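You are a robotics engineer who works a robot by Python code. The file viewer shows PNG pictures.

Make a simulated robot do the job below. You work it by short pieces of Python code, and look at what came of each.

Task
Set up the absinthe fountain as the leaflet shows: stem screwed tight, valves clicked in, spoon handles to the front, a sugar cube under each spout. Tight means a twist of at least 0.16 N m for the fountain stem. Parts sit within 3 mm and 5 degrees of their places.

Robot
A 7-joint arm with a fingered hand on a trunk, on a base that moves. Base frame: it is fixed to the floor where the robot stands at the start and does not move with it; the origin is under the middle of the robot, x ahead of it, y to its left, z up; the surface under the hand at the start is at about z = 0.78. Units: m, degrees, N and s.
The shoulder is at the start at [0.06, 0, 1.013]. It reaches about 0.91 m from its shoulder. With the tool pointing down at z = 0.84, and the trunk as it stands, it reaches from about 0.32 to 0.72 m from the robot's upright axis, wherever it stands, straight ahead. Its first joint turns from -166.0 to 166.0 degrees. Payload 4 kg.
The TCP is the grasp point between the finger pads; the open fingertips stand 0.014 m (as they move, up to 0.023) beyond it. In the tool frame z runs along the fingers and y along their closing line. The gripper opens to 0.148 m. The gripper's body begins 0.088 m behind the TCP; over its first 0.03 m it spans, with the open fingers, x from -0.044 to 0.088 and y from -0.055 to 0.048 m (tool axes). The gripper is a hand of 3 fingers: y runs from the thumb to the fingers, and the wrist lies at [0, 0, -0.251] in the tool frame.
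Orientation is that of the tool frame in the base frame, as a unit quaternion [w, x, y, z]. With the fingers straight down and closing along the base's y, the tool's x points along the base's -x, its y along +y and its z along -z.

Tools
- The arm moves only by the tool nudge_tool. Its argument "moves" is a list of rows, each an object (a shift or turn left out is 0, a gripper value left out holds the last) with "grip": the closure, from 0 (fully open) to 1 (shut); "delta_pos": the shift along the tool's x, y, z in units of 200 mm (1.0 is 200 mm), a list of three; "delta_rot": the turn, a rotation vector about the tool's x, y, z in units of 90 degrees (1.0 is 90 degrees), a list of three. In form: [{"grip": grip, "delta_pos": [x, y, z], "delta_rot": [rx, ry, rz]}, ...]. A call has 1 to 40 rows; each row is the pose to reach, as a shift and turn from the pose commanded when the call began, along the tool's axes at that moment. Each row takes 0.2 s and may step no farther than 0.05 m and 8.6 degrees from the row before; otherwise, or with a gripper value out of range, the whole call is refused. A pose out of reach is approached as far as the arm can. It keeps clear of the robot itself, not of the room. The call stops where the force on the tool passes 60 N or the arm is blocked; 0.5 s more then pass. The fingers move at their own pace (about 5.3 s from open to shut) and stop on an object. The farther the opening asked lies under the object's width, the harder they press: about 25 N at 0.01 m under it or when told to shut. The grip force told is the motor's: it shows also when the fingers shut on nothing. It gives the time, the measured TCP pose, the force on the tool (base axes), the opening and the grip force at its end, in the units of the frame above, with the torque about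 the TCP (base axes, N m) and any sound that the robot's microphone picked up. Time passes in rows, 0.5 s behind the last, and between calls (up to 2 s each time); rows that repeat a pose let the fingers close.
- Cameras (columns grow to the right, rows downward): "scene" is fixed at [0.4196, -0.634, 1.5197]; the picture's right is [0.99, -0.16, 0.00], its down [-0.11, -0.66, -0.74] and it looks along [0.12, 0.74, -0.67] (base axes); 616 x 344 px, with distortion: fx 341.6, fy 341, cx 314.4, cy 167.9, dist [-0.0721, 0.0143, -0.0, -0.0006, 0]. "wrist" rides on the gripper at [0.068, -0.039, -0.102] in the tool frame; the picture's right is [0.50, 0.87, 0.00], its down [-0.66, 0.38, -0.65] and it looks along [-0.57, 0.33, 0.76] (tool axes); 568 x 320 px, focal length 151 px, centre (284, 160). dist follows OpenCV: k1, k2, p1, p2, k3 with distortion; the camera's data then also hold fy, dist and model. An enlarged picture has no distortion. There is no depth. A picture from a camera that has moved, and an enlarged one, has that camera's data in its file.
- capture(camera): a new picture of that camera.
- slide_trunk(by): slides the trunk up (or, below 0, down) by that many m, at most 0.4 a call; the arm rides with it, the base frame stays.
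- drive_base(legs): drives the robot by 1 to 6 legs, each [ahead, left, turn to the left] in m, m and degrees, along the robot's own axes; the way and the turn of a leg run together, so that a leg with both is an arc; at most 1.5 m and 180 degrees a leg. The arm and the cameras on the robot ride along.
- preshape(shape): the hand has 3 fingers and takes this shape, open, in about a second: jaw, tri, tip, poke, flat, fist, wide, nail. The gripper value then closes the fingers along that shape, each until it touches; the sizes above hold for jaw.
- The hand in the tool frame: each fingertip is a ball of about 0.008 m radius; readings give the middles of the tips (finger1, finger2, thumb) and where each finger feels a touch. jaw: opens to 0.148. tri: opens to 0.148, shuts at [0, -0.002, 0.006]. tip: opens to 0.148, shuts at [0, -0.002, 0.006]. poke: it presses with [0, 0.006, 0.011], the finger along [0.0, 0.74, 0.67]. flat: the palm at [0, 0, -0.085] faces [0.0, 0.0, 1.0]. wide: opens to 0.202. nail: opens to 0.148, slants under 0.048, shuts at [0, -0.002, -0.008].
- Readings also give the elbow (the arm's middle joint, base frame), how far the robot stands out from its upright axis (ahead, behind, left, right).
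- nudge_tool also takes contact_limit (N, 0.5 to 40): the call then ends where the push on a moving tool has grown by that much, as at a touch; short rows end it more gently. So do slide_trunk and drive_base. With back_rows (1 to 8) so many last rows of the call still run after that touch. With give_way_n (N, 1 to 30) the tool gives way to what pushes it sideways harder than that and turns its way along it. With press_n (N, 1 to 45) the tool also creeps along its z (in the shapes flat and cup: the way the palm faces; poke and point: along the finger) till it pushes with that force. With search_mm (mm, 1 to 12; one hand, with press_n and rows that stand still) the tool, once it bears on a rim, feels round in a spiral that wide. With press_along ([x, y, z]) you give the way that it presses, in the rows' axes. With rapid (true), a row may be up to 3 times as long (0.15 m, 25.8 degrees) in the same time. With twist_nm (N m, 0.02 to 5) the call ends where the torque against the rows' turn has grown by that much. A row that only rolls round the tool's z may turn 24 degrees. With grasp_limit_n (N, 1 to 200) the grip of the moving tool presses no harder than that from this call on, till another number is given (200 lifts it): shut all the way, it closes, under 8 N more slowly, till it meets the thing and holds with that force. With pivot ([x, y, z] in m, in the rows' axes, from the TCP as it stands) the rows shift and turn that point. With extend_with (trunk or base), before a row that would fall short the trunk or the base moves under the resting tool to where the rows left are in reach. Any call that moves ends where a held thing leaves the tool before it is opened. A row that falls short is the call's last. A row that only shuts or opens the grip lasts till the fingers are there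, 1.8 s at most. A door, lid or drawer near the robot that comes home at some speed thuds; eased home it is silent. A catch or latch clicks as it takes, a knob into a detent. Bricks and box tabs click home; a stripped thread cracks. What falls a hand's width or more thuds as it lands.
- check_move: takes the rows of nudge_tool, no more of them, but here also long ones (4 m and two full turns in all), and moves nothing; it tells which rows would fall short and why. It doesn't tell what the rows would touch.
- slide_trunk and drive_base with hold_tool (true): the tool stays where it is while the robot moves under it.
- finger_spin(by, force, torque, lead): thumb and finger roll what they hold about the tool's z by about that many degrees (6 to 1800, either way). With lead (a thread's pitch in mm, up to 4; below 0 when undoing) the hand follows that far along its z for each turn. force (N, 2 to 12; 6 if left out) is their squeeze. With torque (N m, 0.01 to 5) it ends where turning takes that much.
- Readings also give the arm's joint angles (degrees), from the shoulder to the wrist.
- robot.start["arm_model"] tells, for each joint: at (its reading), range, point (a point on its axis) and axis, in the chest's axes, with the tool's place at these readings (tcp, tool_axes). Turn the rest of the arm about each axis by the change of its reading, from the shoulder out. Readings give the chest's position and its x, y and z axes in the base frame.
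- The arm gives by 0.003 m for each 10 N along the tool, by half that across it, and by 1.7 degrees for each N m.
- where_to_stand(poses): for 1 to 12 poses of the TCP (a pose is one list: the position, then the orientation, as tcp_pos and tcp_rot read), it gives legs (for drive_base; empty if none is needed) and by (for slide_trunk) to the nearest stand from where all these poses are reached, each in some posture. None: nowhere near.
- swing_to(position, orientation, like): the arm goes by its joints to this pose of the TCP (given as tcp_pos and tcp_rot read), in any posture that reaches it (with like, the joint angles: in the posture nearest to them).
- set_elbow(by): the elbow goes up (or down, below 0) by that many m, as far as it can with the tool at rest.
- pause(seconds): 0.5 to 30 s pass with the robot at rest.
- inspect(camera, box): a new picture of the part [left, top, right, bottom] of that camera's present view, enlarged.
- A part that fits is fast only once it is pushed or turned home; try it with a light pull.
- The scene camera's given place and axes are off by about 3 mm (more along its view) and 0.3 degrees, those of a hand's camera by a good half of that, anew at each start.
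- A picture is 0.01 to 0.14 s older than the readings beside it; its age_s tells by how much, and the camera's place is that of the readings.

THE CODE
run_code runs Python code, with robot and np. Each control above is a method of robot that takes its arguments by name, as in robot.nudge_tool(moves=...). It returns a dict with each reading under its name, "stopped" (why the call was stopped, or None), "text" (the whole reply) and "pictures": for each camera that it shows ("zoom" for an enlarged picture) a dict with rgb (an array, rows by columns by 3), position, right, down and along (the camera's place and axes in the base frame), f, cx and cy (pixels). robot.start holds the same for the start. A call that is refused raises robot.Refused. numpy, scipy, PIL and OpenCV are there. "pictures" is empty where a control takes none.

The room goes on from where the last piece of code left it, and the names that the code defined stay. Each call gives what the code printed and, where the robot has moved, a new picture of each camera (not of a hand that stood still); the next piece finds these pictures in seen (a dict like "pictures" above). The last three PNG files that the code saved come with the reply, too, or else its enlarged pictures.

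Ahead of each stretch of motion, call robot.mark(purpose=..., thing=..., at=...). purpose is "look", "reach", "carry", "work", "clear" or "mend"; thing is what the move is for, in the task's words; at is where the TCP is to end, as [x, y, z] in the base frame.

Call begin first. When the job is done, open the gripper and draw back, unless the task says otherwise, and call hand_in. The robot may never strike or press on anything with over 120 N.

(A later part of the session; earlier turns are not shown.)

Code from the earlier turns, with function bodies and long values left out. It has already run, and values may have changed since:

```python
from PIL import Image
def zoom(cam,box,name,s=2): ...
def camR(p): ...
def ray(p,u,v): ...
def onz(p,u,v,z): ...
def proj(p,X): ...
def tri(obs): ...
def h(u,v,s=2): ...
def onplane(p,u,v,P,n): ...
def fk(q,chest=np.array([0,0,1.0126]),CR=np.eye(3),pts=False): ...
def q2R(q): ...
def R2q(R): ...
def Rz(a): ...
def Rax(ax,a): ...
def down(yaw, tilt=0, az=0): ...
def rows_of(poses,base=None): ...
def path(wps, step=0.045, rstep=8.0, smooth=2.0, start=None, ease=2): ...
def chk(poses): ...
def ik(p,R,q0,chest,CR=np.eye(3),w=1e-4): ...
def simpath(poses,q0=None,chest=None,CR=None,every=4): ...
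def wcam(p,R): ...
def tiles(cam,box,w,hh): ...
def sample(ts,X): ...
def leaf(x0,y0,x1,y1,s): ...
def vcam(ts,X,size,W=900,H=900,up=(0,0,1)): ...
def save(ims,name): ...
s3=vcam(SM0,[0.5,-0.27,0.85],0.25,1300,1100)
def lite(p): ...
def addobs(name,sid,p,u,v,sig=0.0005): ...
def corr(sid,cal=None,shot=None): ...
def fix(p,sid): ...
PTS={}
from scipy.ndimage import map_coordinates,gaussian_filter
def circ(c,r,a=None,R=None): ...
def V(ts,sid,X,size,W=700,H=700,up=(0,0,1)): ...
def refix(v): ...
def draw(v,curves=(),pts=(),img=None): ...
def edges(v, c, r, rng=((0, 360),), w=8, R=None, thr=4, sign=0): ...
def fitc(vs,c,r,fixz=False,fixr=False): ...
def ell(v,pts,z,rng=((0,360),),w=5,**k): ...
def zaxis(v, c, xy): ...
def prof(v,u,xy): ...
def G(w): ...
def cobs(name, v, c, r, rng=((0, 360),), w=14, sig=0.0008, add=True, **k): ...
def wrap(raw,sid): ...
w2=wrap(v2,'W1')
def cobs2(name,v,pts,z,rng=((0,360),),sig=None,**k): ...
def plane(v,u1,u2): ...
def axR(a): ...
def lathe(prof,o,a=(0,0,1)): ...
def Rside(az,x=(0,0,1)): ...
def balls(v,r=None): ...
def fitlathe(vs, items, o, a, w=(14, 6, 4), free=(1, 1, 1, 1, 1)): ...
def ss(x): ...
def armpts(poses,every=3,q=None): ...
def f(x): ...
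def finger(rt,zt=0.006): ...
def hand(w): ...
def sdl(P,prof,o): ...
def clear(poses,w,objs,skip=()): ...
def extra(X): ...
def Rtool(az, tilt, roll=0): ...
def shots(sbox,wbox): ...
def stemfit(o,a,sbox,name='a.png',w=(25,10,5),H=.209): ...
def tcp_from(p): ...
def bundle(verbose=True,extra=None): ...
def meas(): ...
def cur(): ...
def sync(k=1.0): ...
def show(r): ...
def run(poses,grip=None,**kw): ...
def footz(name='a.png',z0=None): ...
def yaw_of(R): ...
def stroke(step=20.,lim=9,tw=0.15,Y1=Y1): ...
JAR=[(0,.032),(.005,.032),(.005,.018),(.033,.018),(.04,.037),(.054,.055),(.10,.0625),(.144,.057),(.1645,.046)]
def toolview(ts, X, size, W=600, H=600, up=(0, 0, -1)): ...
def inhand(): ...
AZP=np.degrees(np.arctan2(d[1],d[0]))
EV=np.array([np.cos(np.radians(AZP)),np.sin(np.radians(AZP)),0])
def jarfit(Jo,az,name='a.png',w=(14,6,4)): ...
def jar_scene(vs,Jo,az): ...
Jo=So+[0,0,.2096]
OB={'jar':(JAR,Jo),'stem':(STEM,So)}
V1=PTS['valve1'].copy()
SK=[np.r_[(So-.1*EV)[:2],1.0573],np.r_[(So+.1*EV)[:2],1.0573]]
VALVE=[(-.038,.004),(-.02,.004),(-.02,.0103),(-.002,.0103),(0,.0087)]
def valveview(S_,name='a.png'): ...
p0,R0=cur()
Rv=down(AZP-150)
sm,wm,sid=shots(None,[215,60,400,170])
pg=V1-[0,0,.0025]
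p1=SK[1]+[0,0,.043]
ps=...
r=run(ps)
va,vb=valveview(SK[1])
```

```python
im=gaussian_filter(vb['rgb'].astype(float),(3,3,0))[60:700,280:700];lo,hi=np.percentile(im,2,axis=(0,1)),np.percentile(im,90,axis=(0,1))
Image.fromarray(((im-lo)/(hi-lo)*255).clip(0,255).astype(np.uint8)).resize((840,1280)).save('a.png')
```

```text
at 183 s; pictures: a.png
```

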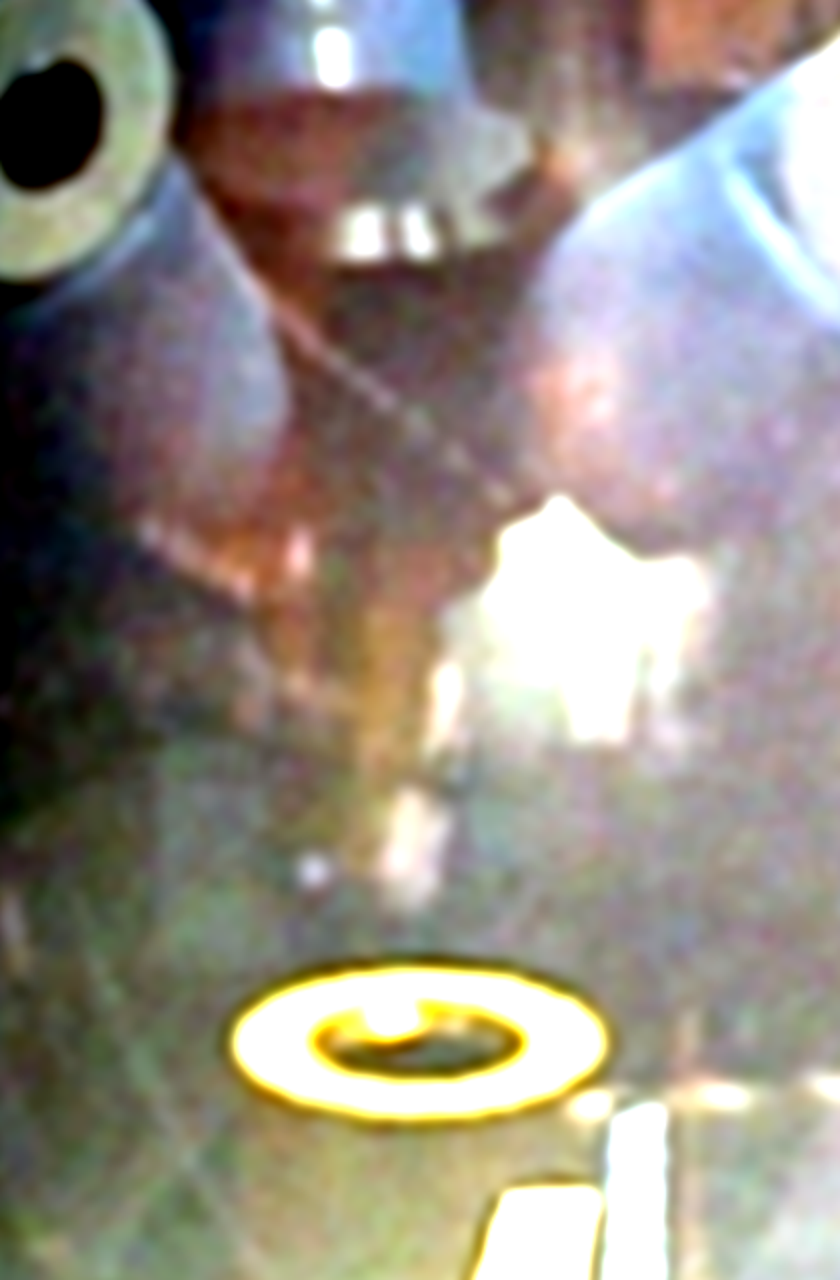

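```python
p0,R0=cur();p1=p0+[0.0020,0.0004,-.004]
robot.mark(purpose='work',thing='valve',at=[p1[0],p1[1],1.073])
ps=[[p1,R0,None]]+path([(np.r_[p1[:2],1.079],R0)],step=0.0025,start=(p1,R0),ease=0)
r=run(ps,contact_limit=5)
if not r['stopped']:
    p2=np.r_[p1[:2],1.064]+EV*.0008
    r=run(path([(p2,R0)],step=0.0018,ease=0),grip=1.0,contact_limit=18,grasp_limit_n=25)
va,vb=valveview(SK[1])
```

```text
stopped: None; time_s: 185.1; tcp_pos: [0.3875, 0.475, 1.0799]; tcp_rot: [0.0, 0.41, 0.912, -0.001]; force: [-0.9, 0.6, 0.5]; torque: [-0.02, 0.03, 0.03]; grip_width: 0.0168; grip_force: 8.6; fingertips: [[0.0155, 0.0076, 0.0057], [-0.0147, 0.0082, 0.0054], [-0.0002, -0.0155, 0.006]]; touch: [[0.0096, 0.0056, 0.006], [-0.0083, 0.0052, 0.0058], [0.0005, -0.0106, 0.0057]]; joint angles: [-27.0, 18.9, 15.6, 101.0, -5.6, 61.0, 3.0]; joints allow a turn about the tool's z of: [180.0, -220.0]
   meas-cmd mm [1.  0.4 0.9]
stopped: None; time_s: 187.2; tcp_pos: [0.3857, 0.4752, 1.0699]; tcp_rot: [0.001, 0.409, 0.912, 0.002]; force: [0.8, 1.7, 15.9]; torque: [-0.09, -0.03, 0.0]; grip_width: 0.0188; grip_force: 24.7; fingertips: [[0.0133, 0.0085, 0.005], [-0.0127, 0.0081, 0.0052], [-0.0001, -0.0143, 0.0038]]; touch: [[0.01, 0.0071, 0.0049], [-0.01, 0.0053, 0.0052], [0.001, -0.0103, 0.005]]; joint angles: [-27.3, 19.4, 15.5, 102.2, -6.0, 59.0, 3.5]; joints allow a turn about the tool's z of: [180.0, -220.0]; heard: snap
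   meas-cmd mm [-0.7 -0.2  5.9]
at 187 s; pictures: scene, wrist, a.png
```

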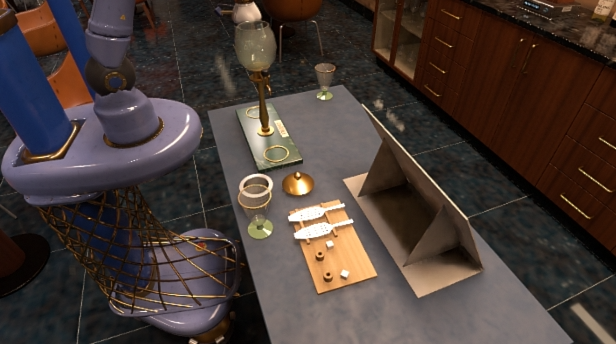

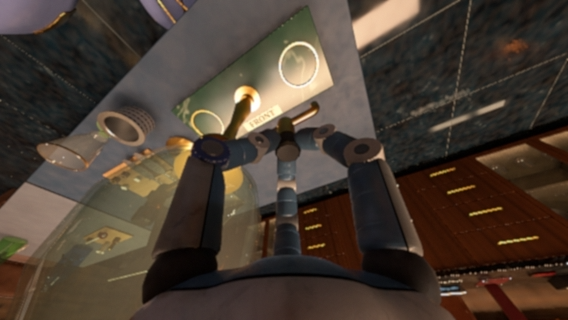

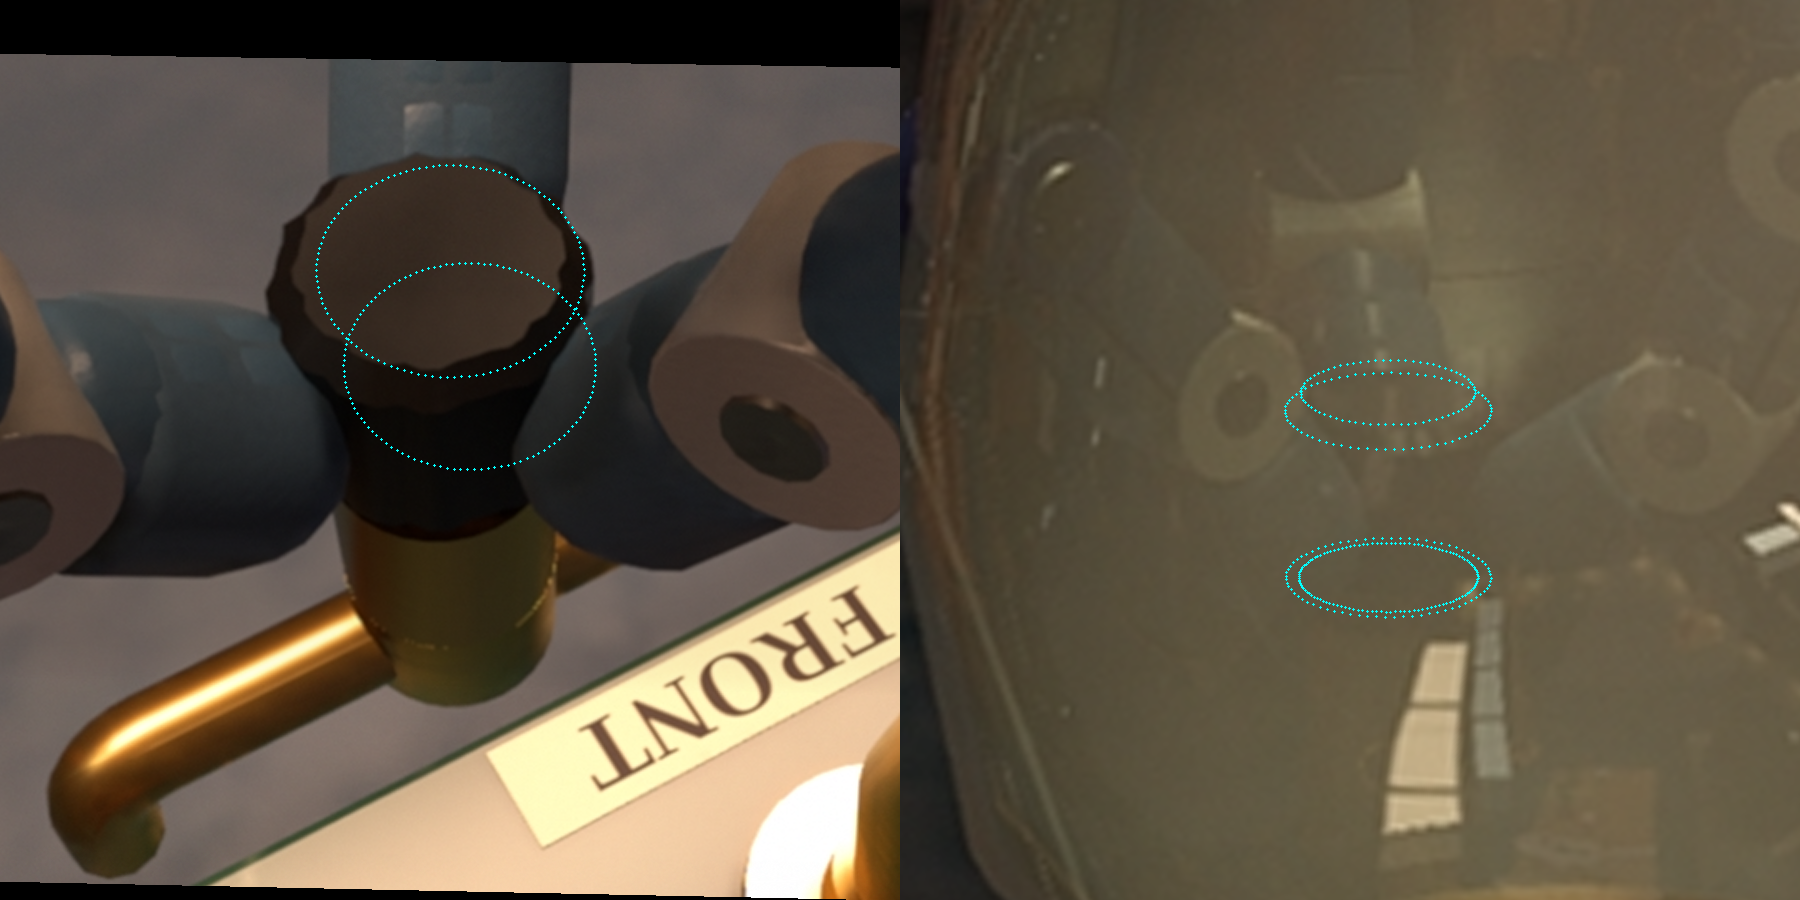

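```python
p0,R0=cur();p1=np.r_[p0[:2],1.076]-EV*.001
ps=path([(p1,R0)],step=0.003,ease=1);r=run(ps+[ps[-1]]*2)
va,vb=valveview(SK[1])
sm,wm,sid=shots([225,150,325,250],[20,70,230,180])
vs=V(sm,'S',[0.42,0.06,0.82],0.2,1100,800);vw=V(wm,sid,[0.38,0.03,0.83],0.2,700,800)
save([vs,vw],'b.png')
```

```text
stopped: None; time_s: 188.9; tcp_pos: [0.3867, 0.4749, 1.0766]; tcp_rot: [-0.001, 0.409, 0.912, 0.0]; force: [-0.1, -0.6, -2.2]; mean force: [-0.07, -0.41, -1.92]; torque: [0.0, 0.0, -0.01]; grip_width: 0.018; grip_force: 17.4; fingertips: [[0.0133, 0.0085, 0.005], [-0.0127, 0.0081, 0.0052], [-0.0006, -0.015, 0.0047]]; touch: [[0.01, 0.0066, 0.0053], [-0.0088, 0.0056, 0.0048], [0.0016, -0.0109, 0.0051]]; joint angles: [-27.0, 18.9, 15.6, 101.7, -5.7, 60.1, 3.0]; joints allow a turn about the tool's z of: [180.0, -220.0]
   meas-cmd mm [0.1 0.5 0.6]
at 189 s; pictures: scene, wrist, a.png, b.png
```

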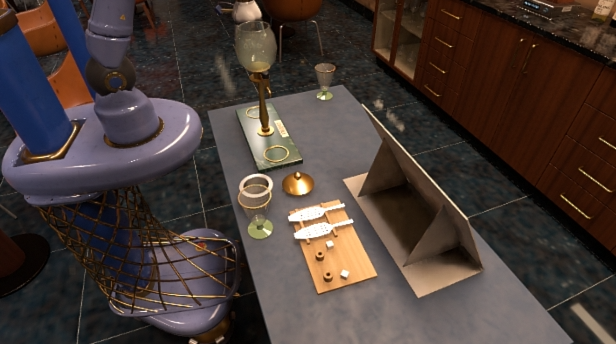

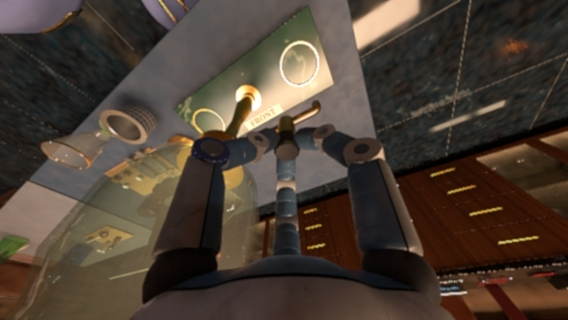

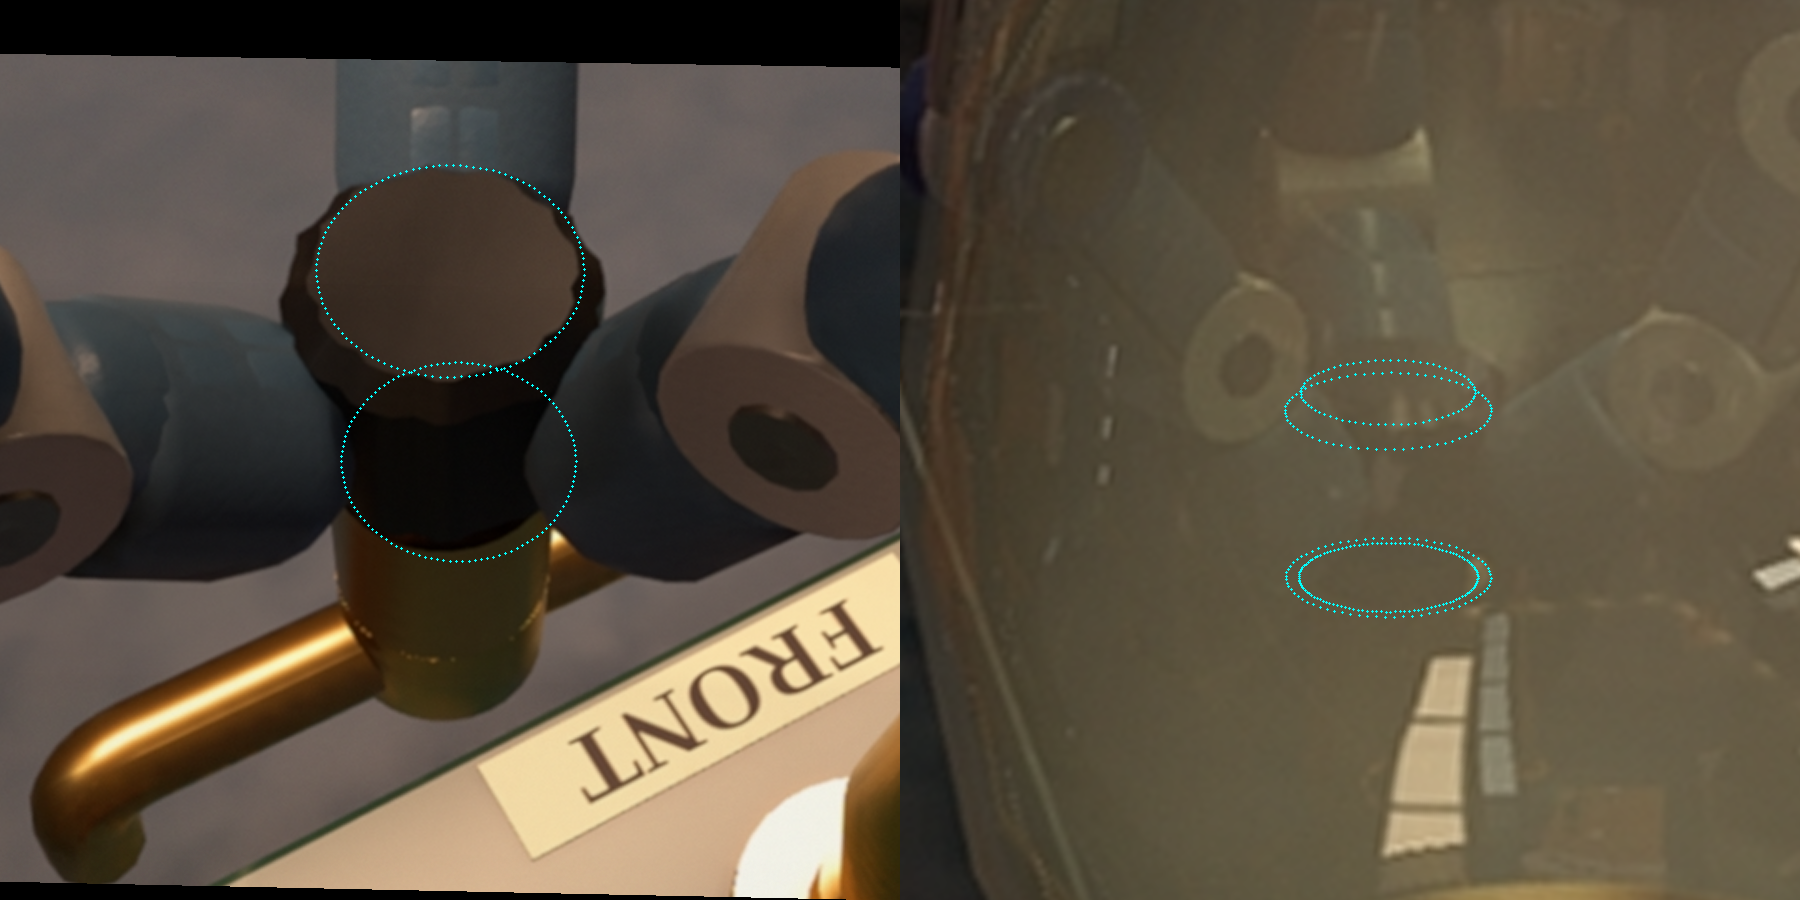

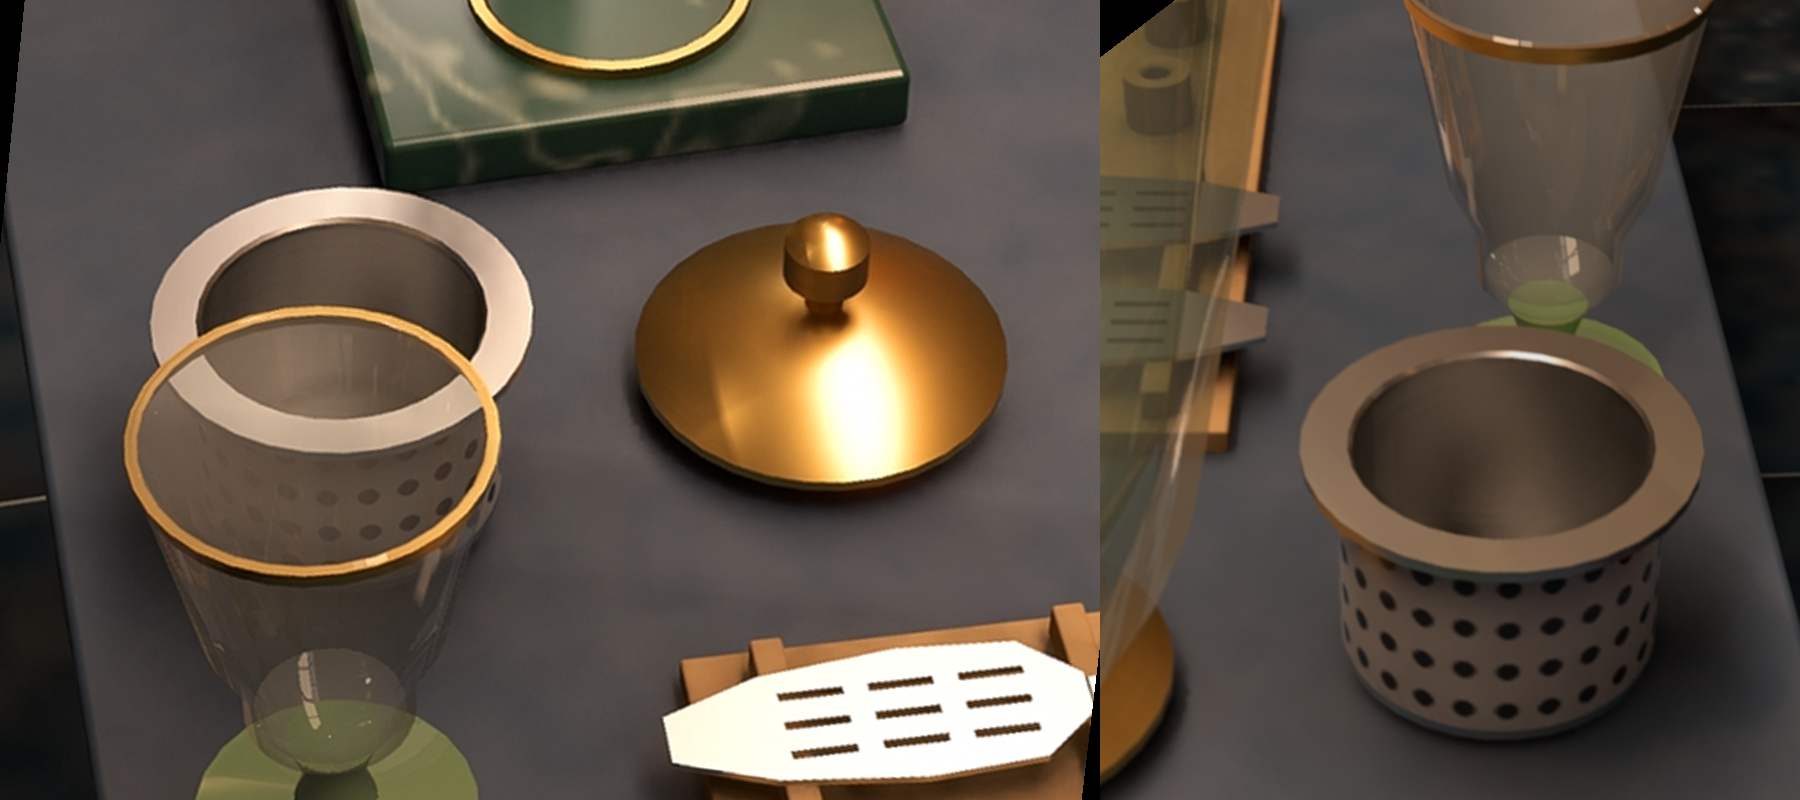

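```python
cobs2('basket',vs,[(151,322),(534,313),(345,187),(340,452)],.845);cobs2('basket',vw,[(200,450),(603,448),(402,327),(402,572)],.845,((60,300),))
cobs2('lid',vs,[(635,350),(1007,358),(820,483),(770,226)],.792,((-140,140),));w2=refix(w2)
cobs2('lid',w2,[(1139,560),(1250,470),(1300,708),(1180,655),(1380,682)],.792,((-80,30),(-170,-80)))
bundle(('basket','lid','g1foot','c1a','c1b','c1c','c1d','c2a','c2b','c2c','c2d','stud','ringN','ringF'),extra)
vs=refix(vs);vw=refix(vw);BK=PTS['basket'].copy();LD=PTS['lid'].copy()
cobs('b',vs,BK,.046,w=6,add=False);cobs('b in',vs,BK,.035,((60,300),),w=6,add=False);cobs('lid',vs,LD,.049,((-140,140),),w=6,add=False)
def zat(v,u,xy,r):
    # height of the point seen at u that lies r in front of the axis
    o,d=ray(v,*u);h_=np.array(xy)-o[:2];D=np.linalg.norm(h_);return round(float(o[2]+d[2]*(D-r)/(d[:2]@h_/D)),4)
print('flange underside',zat(vw,(402,581),BK[:2],.046),'body',prof(vw,(240,600),BK[:2]),prof(vw,(558,600),BK[:2]),'bottom',zat(vw,(398,738),BK[:2],.039))
print('knob',prof(vs,(783,252),LD[:2]),prof(vs,(871,255),LD[:2]),'knob bottom',zat(vs,(826,303),LD[:2],.011),'cyl top',zat(vs,(826,274),LD[:2],.011),'top',zat(vs,(828,212),LD[:2],-.007),'neck',prof(vs,(806,305),LD[:2]),zat(vs,(825,320),LD[:2],.005))
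```

```text
basket S [0.3641 0.0634 0.845 ] 0.04688 0.07 90
basket W29 [0.3631 0.0624 0.845 ] 0.04704 0.064 60
lid S [0.4865 0.1056 0.792 ] 0.04889 0.075 70
lid W1 [0.4866 0.1054 0.792 ] 0.0489 0.082 51
S [-3.1  0.4  0.3] [-0.08  0.16 -0.02]
W [-1.8  0.8  0.9] [ 0.11  0.02 -0.06]
basket [0.364  0.063  0.8455] [0.5 1.2 1.7] [0.1, 0.2]
c1a [ 0.5533 -0.2138  0.8035] [0.6 0.5 1.5] [0.7, 0.6, 0.6, 0.3]
c1b [ 0.5657 -0.2231  0.8036] [0.6 0.5 1.5] [1.3, 1.8, 0.4, 1.0, 0.3]
c1c [ 0.5564 -0.2351  0.8035] [0.6 0.5 1.5] [1.1, 0.9, 0.4, 0.3]
c1d [ 0.5437 -0.2264  0.8041] [0.6 0.5 1.5] [0.1, 0.3, 0.3, 0.2]
c2a [ 0.5424 -0.1258  0.8029] [0.8 0.9 1.9] [0.1, 0.2]
c2b [ 0.5455 -0.1413  0.8029] [0.8 0.8 1.8] [0.3, 0.6]
c2c [ 0.5299 -0.1455  0.8041] [0.7 0.8 1.9] [0.1, 0.1]
c2d [ 0.5269 -0.1292  0.8031] [0.8 0.9 2. ] [0.1, 0.1]
g1foot [ 0.3641 -0.0423  0.7838] [0.6 0.6 1.5] [0.1, 0.2]
lid [0.4864 0.1056 0.792 ] [0.5 0.6 1.6] [0.1, 0.2]
ringF [0.378  0.5087 0.8047] [0.6 0.6 1.4] [0.3, 0.3, 0.4, 0.4]
ringN [0.4323 0.2442 0.8047] [0.5 0.5 1.4] [0.3, 0.5, 0.3]
stud [0.4052 0.3765 0.8185] [0.5 0.5 1.4] [0.1, 0.2, 0.5, 0.4]
b S [0.364  0.063  0.8455] 0.04685 0.07 90
b in S [0.364  0.063  0.8455] 0.03575 0.069 59
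lid S [0.4863 0.1056 0.792 ] 0.04888 0.071 70
flange underside 0.8418 body (0.0387, 0.7978) (0.0391, 0.7999) bottom 0.7871
knob (0.0112, 0.8256) (0.0114, 0.8265) knob bottom 0.8188 cyl top 0.829 top 0.8339 neck (0.0045, 0.8071) 0.807
at 189 s; pictures: none, as the robot has not moved
```

```python
GLASS=[(0,.034),(.002,.034),(.008,.009),(.016,.008),(.024,.012),(.031,.0188),(.04,.02),(.048,.0217),(.059,.0263),(.108,.0365),(.13,.0405)]
G1=np.r_[PTS['g1foot'][:2],.7817];G2=np.r_[PTS['g2foot'][:2],.7817]
OB['valveF']=(VALVE[2:],SK[1]+[0,0,.0215]);OB['g1']=(GLASS,G1);OB['g2']=(GLASS,G2)
def seg(X,a,b,rad):
    e=b-a;t=np.clip((X-a)@e/(e@e),0,1);return np.linalg.norm(X-a-t[:,None]*e,axis=1)-rad
def arms(X):
    zc=np.array([0,0,.022]);d=seg(X,Jo+zc-.13*EV,Jo+zc+.13*EV,.0055)
    for s in(-1,1): d=np.minimum(d,np.minimum(seg(X,Jo+zc+s*.135*EV,Jo+[0,0,.006]+s*.135*EV,.005),seg(X,Jo+[0,0,.02]+s*.1*EV,Jo+[0,0,.04]+s*.1*EV,.0095)))
    return d
OB['arms']=(arms,None)
p0,R0=cur();p1=p0-[0,0,.0013];Rb=down(-60)
robot.mark(purpose='clear',thing='valve',at=(p1+[0,0,.13]+EV*.02).tolist())
ps=path([(p1+[0,0,.03]+EV*.002,R0),(np.r_[(p1+EV*.02)[:2],1.225],R0),([0.37,0.26,1.225],Rb),([BK[0],BK[1]+.04,1.05],Rb),(BK+[0,0,.10],Rb),(BK+[0,0,.04],Rb)],start=(p1,R0),step=0.04,smooth=1.8,ease=3)
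ws=[.031 if i<8 else min(.108,.031+(i-7)*.0056) for i in range(len(ps))];clear(ps,ws,OB);clear([[BK+[0,0,.003],Rb]],.108,OB);armpts(ps,6)
ps[7][2]=G(.108)
r=run([[p1,R0,None],[p1,R0,G(0.032)]]+ps[:6])
robot.mark(purpose='reach',thing='basket',at=(BK+[0,0,.003]).tolist())
r=run(ps[6:])
def flange_in_tool(z,name='a.png',rad=.0469,rng=((-35,35),(85,160),(-160,-85))):
    sm,wm,sid=shots(None,[215,70,353,180]);v=toolview(wm,[0,0,z],.13,1100,900);c=np.array([0,0,z])
    for ww in(22,10,4): E=edges(v,c,rad,rng[1:],ww);E2=edges(v,c,.0357,((-75,75),),ww);c,_,e=fitc([(v,E)],c,rad,fixr=True,fixz=ww>12)
    o,a,EE=fitlathe([v],[(0,0,rad,rng[1:]),(0,0,.0357,((-70,70),))],c,[0,0,1],w=(8,4),free=(1,1,1,0,0))
    save([draw(v,[circ(o,rad)],EE[0])],name);return o
fb=flange_in_tool(.04);p0,R0=cur();print(p0+R0@fb,BK)
```

```text
clearance jar (0.0063, 0, 'palm')
  clearance valveF (0.0037, 0, 'tip2')
  clearance g1 (0.0427, 22, 'dist1')
  clearance arms (0.0176, 0, 'tip2')
  clearance g1 (0.0321, 0, 'palm')
0 [0.386 0.475 1.085] [-27.  19.  16. 101.  -6.  62.   3.] elbow [0.17 0.27 1.46] wrist [0.387 0.475 1.335] 0.0
6 [0.379 0.428 1.225] [-23.   8.  14.  89.  -2.  83.  -1.] elbow [0.12 0.23 1.48] wrist [0.379 0.428 1.476] 0.0
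12 [0.368 0.213 1.173] [ -8.  -6.  -4. 114.  -0.  72. -26.] elbow [0.05 0.19 1.49] wrist [0.368 0.213 1.424] 0.0
18 [0.364 0.077 0.982] [  7.  13. -14. 130.   5.  37. -55.] elbow [0.16 0.17 1.47] wrist [0.364 0.077 1.233] 0.0
22 [0.364 0.063 0.885] [ 15.  29.  -9. 131.  12.  21. -63.] elbow [0.24 0.14 1.43] wrist [0.364 0.063 1.136] 0.0
stopped: None; time_s: 191.8; tcp_pos: [0.3825, 0.4674, 1.2227]; tcp_rot: [0.001, 0.419, 0.908, 0.004]; force: [-0.7, 0.5, -0.3]; torque: [-0.01, 0.0, 0.0]; grip_width: 0.0324; grip_force: 0.0; fingertips: [[0.0197, 0.0113, 0.0054], [-0.0209, 0.0126, 0.0059], [-0.0006, -0.0237, 0.0055]]; joint angles: [-26.1, 12.0, 16.1, 84.3, -3.2, 83.8, 1.6]; joints allow a turn about the tool's z of: [170.0, -180.0]
   meas-cmd mm [ 1.4  0.2 -2.3]
stopped: None; time_s: 195.6; tcp_pos: [0.3615, 0.0615, 0.8853]; tcp_rot: [0.001, 0.499, 0.867, -0.001]; force: [0.2, 0.3, 0.0]; torque: [0.01, 0.03, -0.02]; grip_width: 0.1051; grip_force: 0.0; fingertips: [[0.0537, 0.0313, 0.0055], [-0.054, 0.0316, 0.0066], [0.0002, -0.0622, 0.0055]]; joint angles: [13.0, 28.9, -10.9, 131.2, 14.5, 20.9, -66.1]; joints allow a turn about the tool's z of: [290.0, -180.0]
   meas-cmd mm [-2.5 -1.5 -0.2]
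fit [0.0024 0.0032 0.0417] [0. 0. 1.] med px 0.32 [38, 35]
[0.3649 0.0663 0.8437] [0.364  0.063  0.8455]
at 196 s; pictures: scene, wrist, a.png
```

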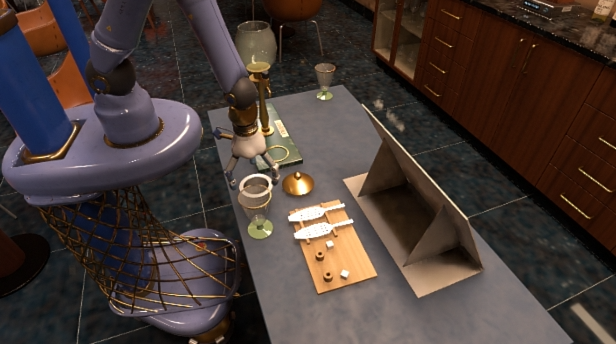

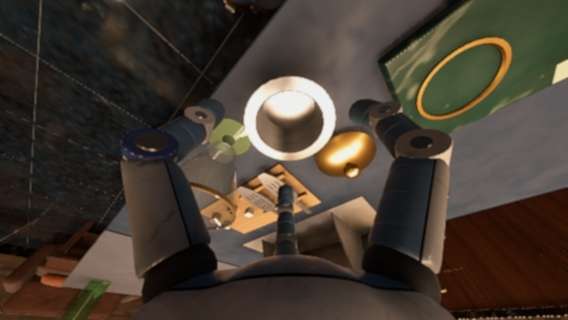

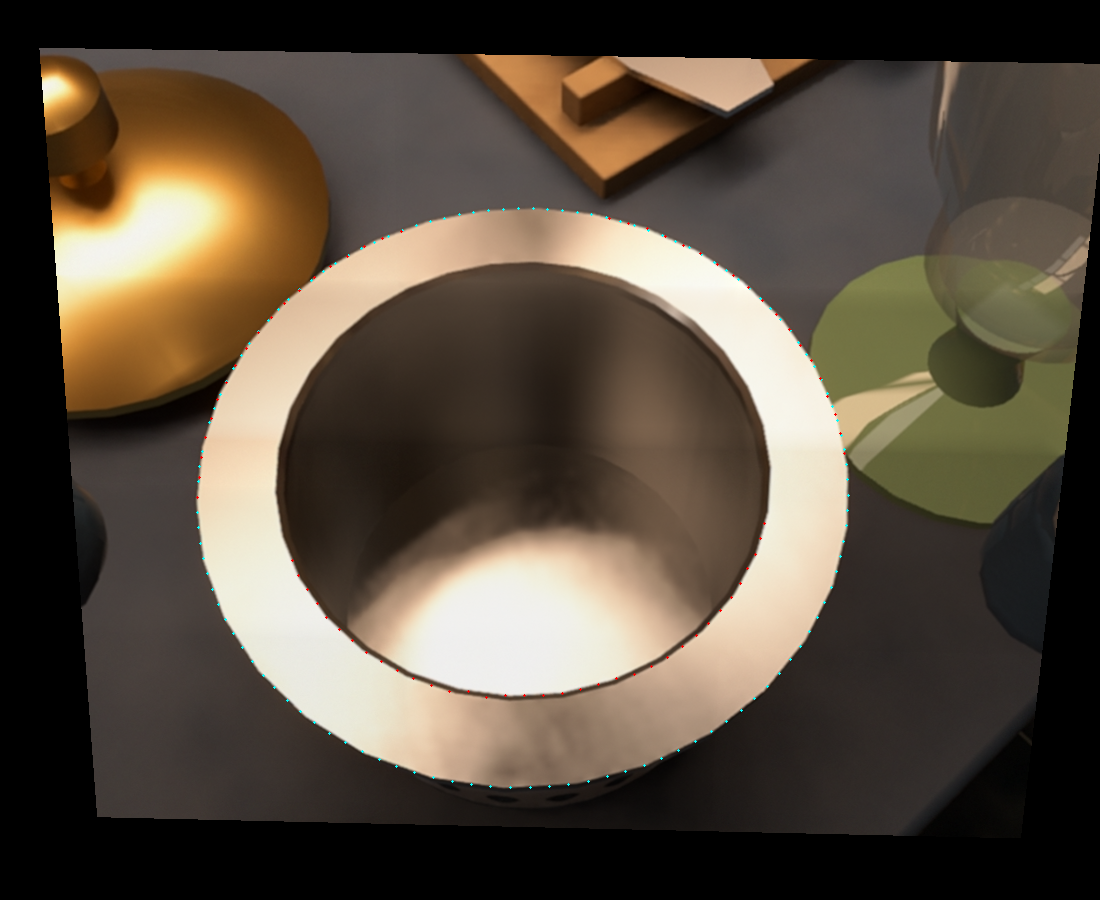

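```python
pg=p0+R0@[fb[0]*.85,fb[1]*.85,fb[2]-.004]
r=run(path([(pg,Rb)],step=0.014))
fb=flange_in_tool(.004)
```

```text
stopped: None; time_s: 196.9; tcp_pos: [0.3644, 0.0644, 0.8489]; tcp_rot: [0.001, 0.499, 0.867, -0.001]; force: [0.5, -0.8, -0.1]; torque: [0.01, -0.01, -0.01]; grip_width: 0.1051; grip_force: 0.1; fingertips: [[0.0537, 0.0313, 0.0055], [-0.054, 0.0316, 0.0066], [0.0002, -0.0622, 0.0055]]; joint angles: [15.5, 35.2, -7.4, 130.5, 16.3, 15.0, -67.4]; joints allow a turn about the tool's z of: [290.0, -180.0]
   meas-cmd mm [-0.3 -1.3  1.2]
fit [0.0006 0.0002 0.005 ] [0. 0. 1.] med px 0.49 [37, 35]
at 197 s; pictures: scene, wrist, a.png
```

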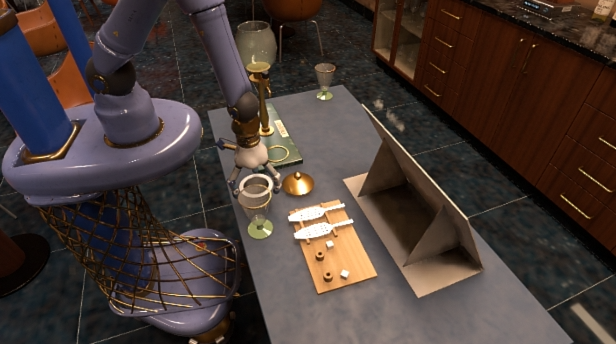

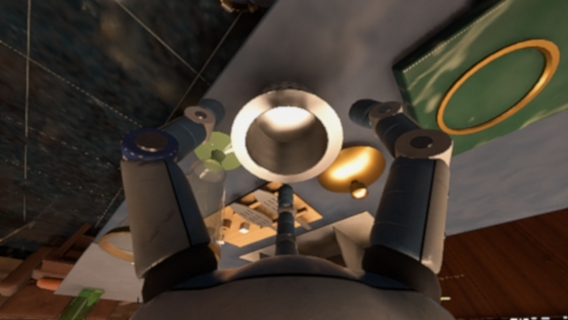

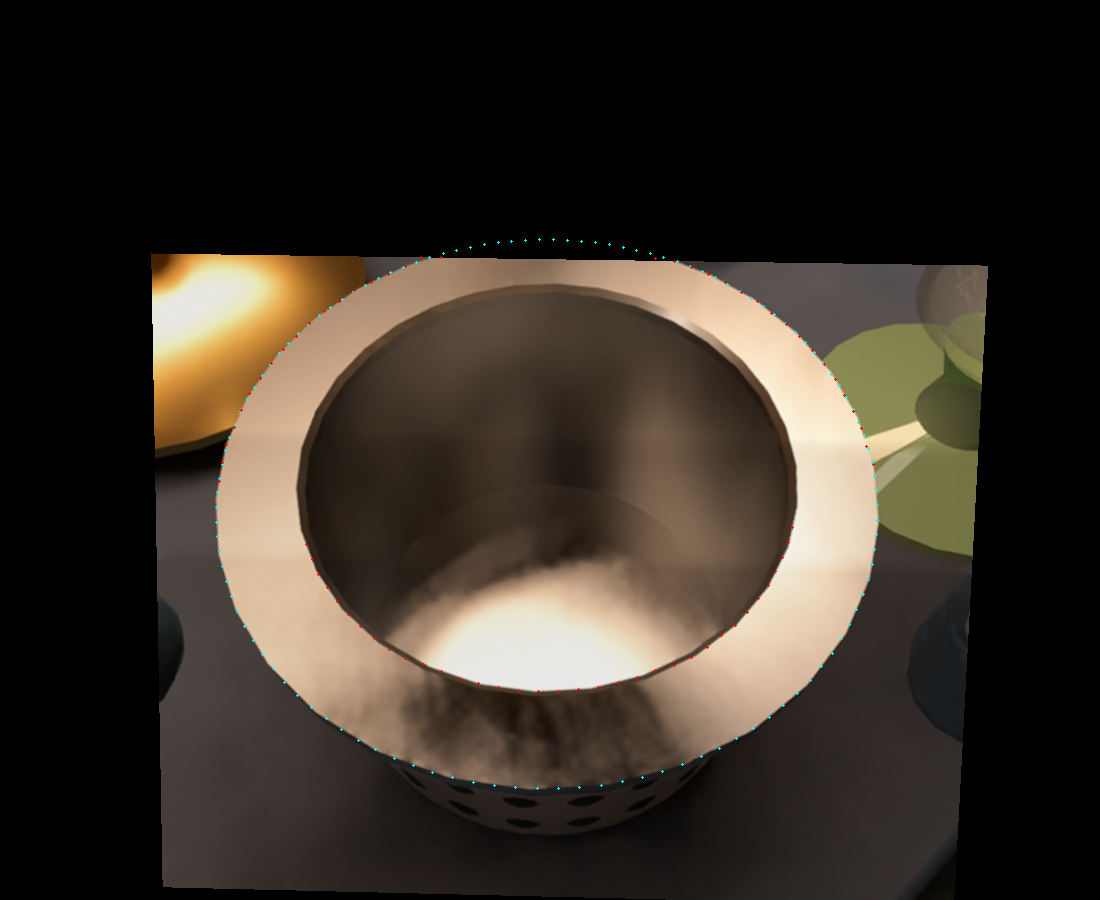

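```python
p0,R0=cur();pg=p0+R0@[0.0004,0,.0017]
r=run([[pg,Rb,None],[pg,Rb,None],[pg,Rb,1.0],[pg,Rb,1.0],[pg,Rb,1.0]],grasp_limit_n=9)
assert r.get('touch') and all(t is not None for t in r['touch'])
fb=flange_in_tool(.0035)
robot.mark(purpose='carry',thing='basket',at=(Jo+[0,0,.172]).tolist())
ps=path([(pg+[0,0,.012],Rb)],step=0.006,ease=1);r=run(ps+[ps[-1]]*2)
fb=flange_in_tool(.0035)
```

```text
stopped: None; time_s: 199.0; tcp_pos: [0.3634, 0.0648, 0.8467]; tcp_rot: [0.001, 0.499, 0.867, -0.001]; force: [0.7, 0.3, 0.2]; mean force: [0.07, 0.07, -0.01]; torque: [0.05, 0.01, -0.01]; grip_width: 0.0875; grip_force: 8.6; fingertips: [[0.0428, 0.025, 0.0068], [-0.0447, 0.0265, 0.0065], [0.0008, -0.0543, 0.0064]]; touch: [[0.0394, 0.0215, 0.0059], [-0.0403, 0.0247, 0.0061], [-0.001, -0.0477, 0.0054]]; joint angles: [15.7, 35.5, -7.2, 130.5, 16.4, 14.7, -67.4]; joints allow a turn about the tool's z of: [290.0, -180.0]
   meas-cmd mm [-1.  -0.9  0.4]
fit [-0.0005 -0.0025  0.0028] [0. 0. 1.] med px 0.54 [33, 35]
stopped: None; time_s: 200.2; tcp_pos: [0.363, 0.0648, 0.8582]; tcp_rot: [0.001, 0.499, 0.867, -0.001]; force: [0.6, 0.3, -0.8]; mean force: [0.26, -0.06, -1.35]; torque: [-0.02, -0.02, 0.0]; grip_width: 0.0875; grip_force: 8.6; fingertips: [[0.0428, 0.025, 0.0068], [-0.0447, 0.0265, 0.0065], [0.0008, -0.0543, 0.0064]]; touch: [[0.0391, 0.0213, 0.006], [-0.04, 0.0246, 0.0055], [-0.0003, -0.048, 0.0066]]; joint angles: [14.8, 33.4, -8.2, 130.8, 15.7, 16.6, -66.8]; joints allow a turn about the tool's z of: [290.0, -180.0]
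   meas-cmd mm [-1.4 -0.9 -0.1]
fit [-0.0006 -0.0024  0.0028] [0. 0. 1.] med px 0.77 [34, 35]
at 200 s; pictures: scene, wrist, a.png
```

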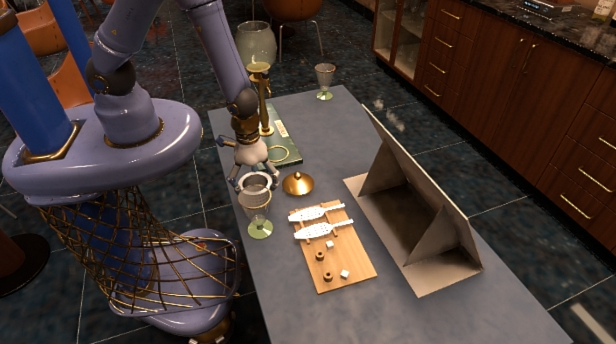

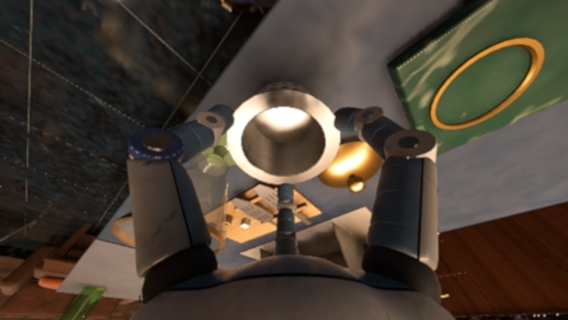

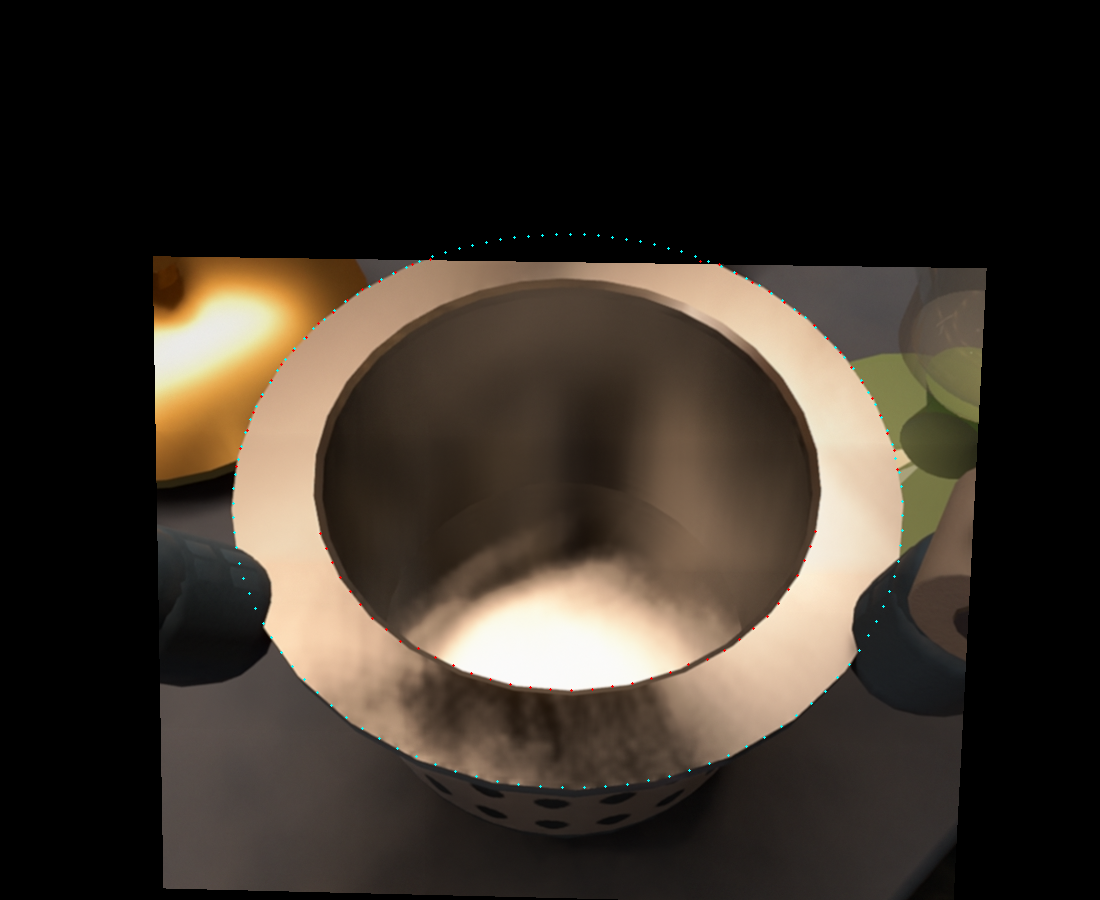

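```python
RIM=Jo+[0,0,.1648];p0,R0=cur();off=Rb@fb
p1=RIM+[0,0,.003+.016]-off
ps=path([(p0+[0.005,0.01,.2],Rb),([0.385,0.2,1.27],Rb),(np.r_[p1[:2],1.27],Rb),(np.r_[p1[:2],1.245],Rb)],step=0.032,ease=4,smooth=2)
ps+=path([(p1,Rb)],step=0.012,start=ps[-1][:2],ease=1)
print([int(1000*sdl(circ(P[0]+off-[0,0,.063],.039),JAR,Jo).min()) for P in ps[-16:]],[(1000*(P[0]-p1)[:2]).round().tolist() for P in ps[-10:]])
r=run(ps)
fb=flange_in_tool(.0035,'b.png')
def topview(name='a.png',curves=()):
    sm,_,_=shots([205,0,305,56],None);vs=V(sm,'S',RIM+[0,0,.0],0.11,1400,900);save([draw(vs,[circ(RIM,.046)]+list(curves))],name);return vs
p0,R0=cur();vs=topview(curves=[circ(p0+R0@fb,.047)]);print(p0+R0@fb,RIM)
```

```text
[106, 96, 80, 53, 31, 28, 28, 27, 19, 9, 3, -2, -12, -18, -20, -20] [[-5.0, -37.0], [-2.0, -13.0], [-0.0, -2.0], [-0.0, -0.0], [0.0, 0.0], [0.0, 0.0], [0.0, 0.0], [0.0, 0.0], [0.0, 0.0], [0.0, 0.0]]
stopped: None; time_s: 206.5; tcp_pos: [0.4083, 0.3777, 1.1988]; tcp_rot: [0.001, 0.501, 0.866, 0.0]; force: [-0.7, 0.3, -1.3]; torque: [-0.02, 0.0, -0.01]; grip_width: 0.0875; grip_force: 8.8; fingertips: [[0.0432, 0.0242, 0.0058], [-0.0455, 0.0242, 0.0062], [0.0008, -0.0543, 0.0064]]; touch: [[0.0393, 0.0198, 0.0061], [-0.0405, 0.023, 0.0054], [-0.0009, -0.0474, 0.0055]]; joint angles: [-19.2, 7.4, 8.8, 94.0, -1.1, 78.7, -1.8]; joints allow a turn about the tool's z of: [170.0, -170.0]
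   meas-cmd mm [ 1.4 -0.4  0.9]
fit [-0.0005 -0.0028  0.0027] [0. 0. 1.] med px 0.49 [34, 35]
[0.4051 0.3762 1.1954] [0.4051 0.3764 1.1761]
at 207 s; pictures: scene, wrist, b.png, a.png
```

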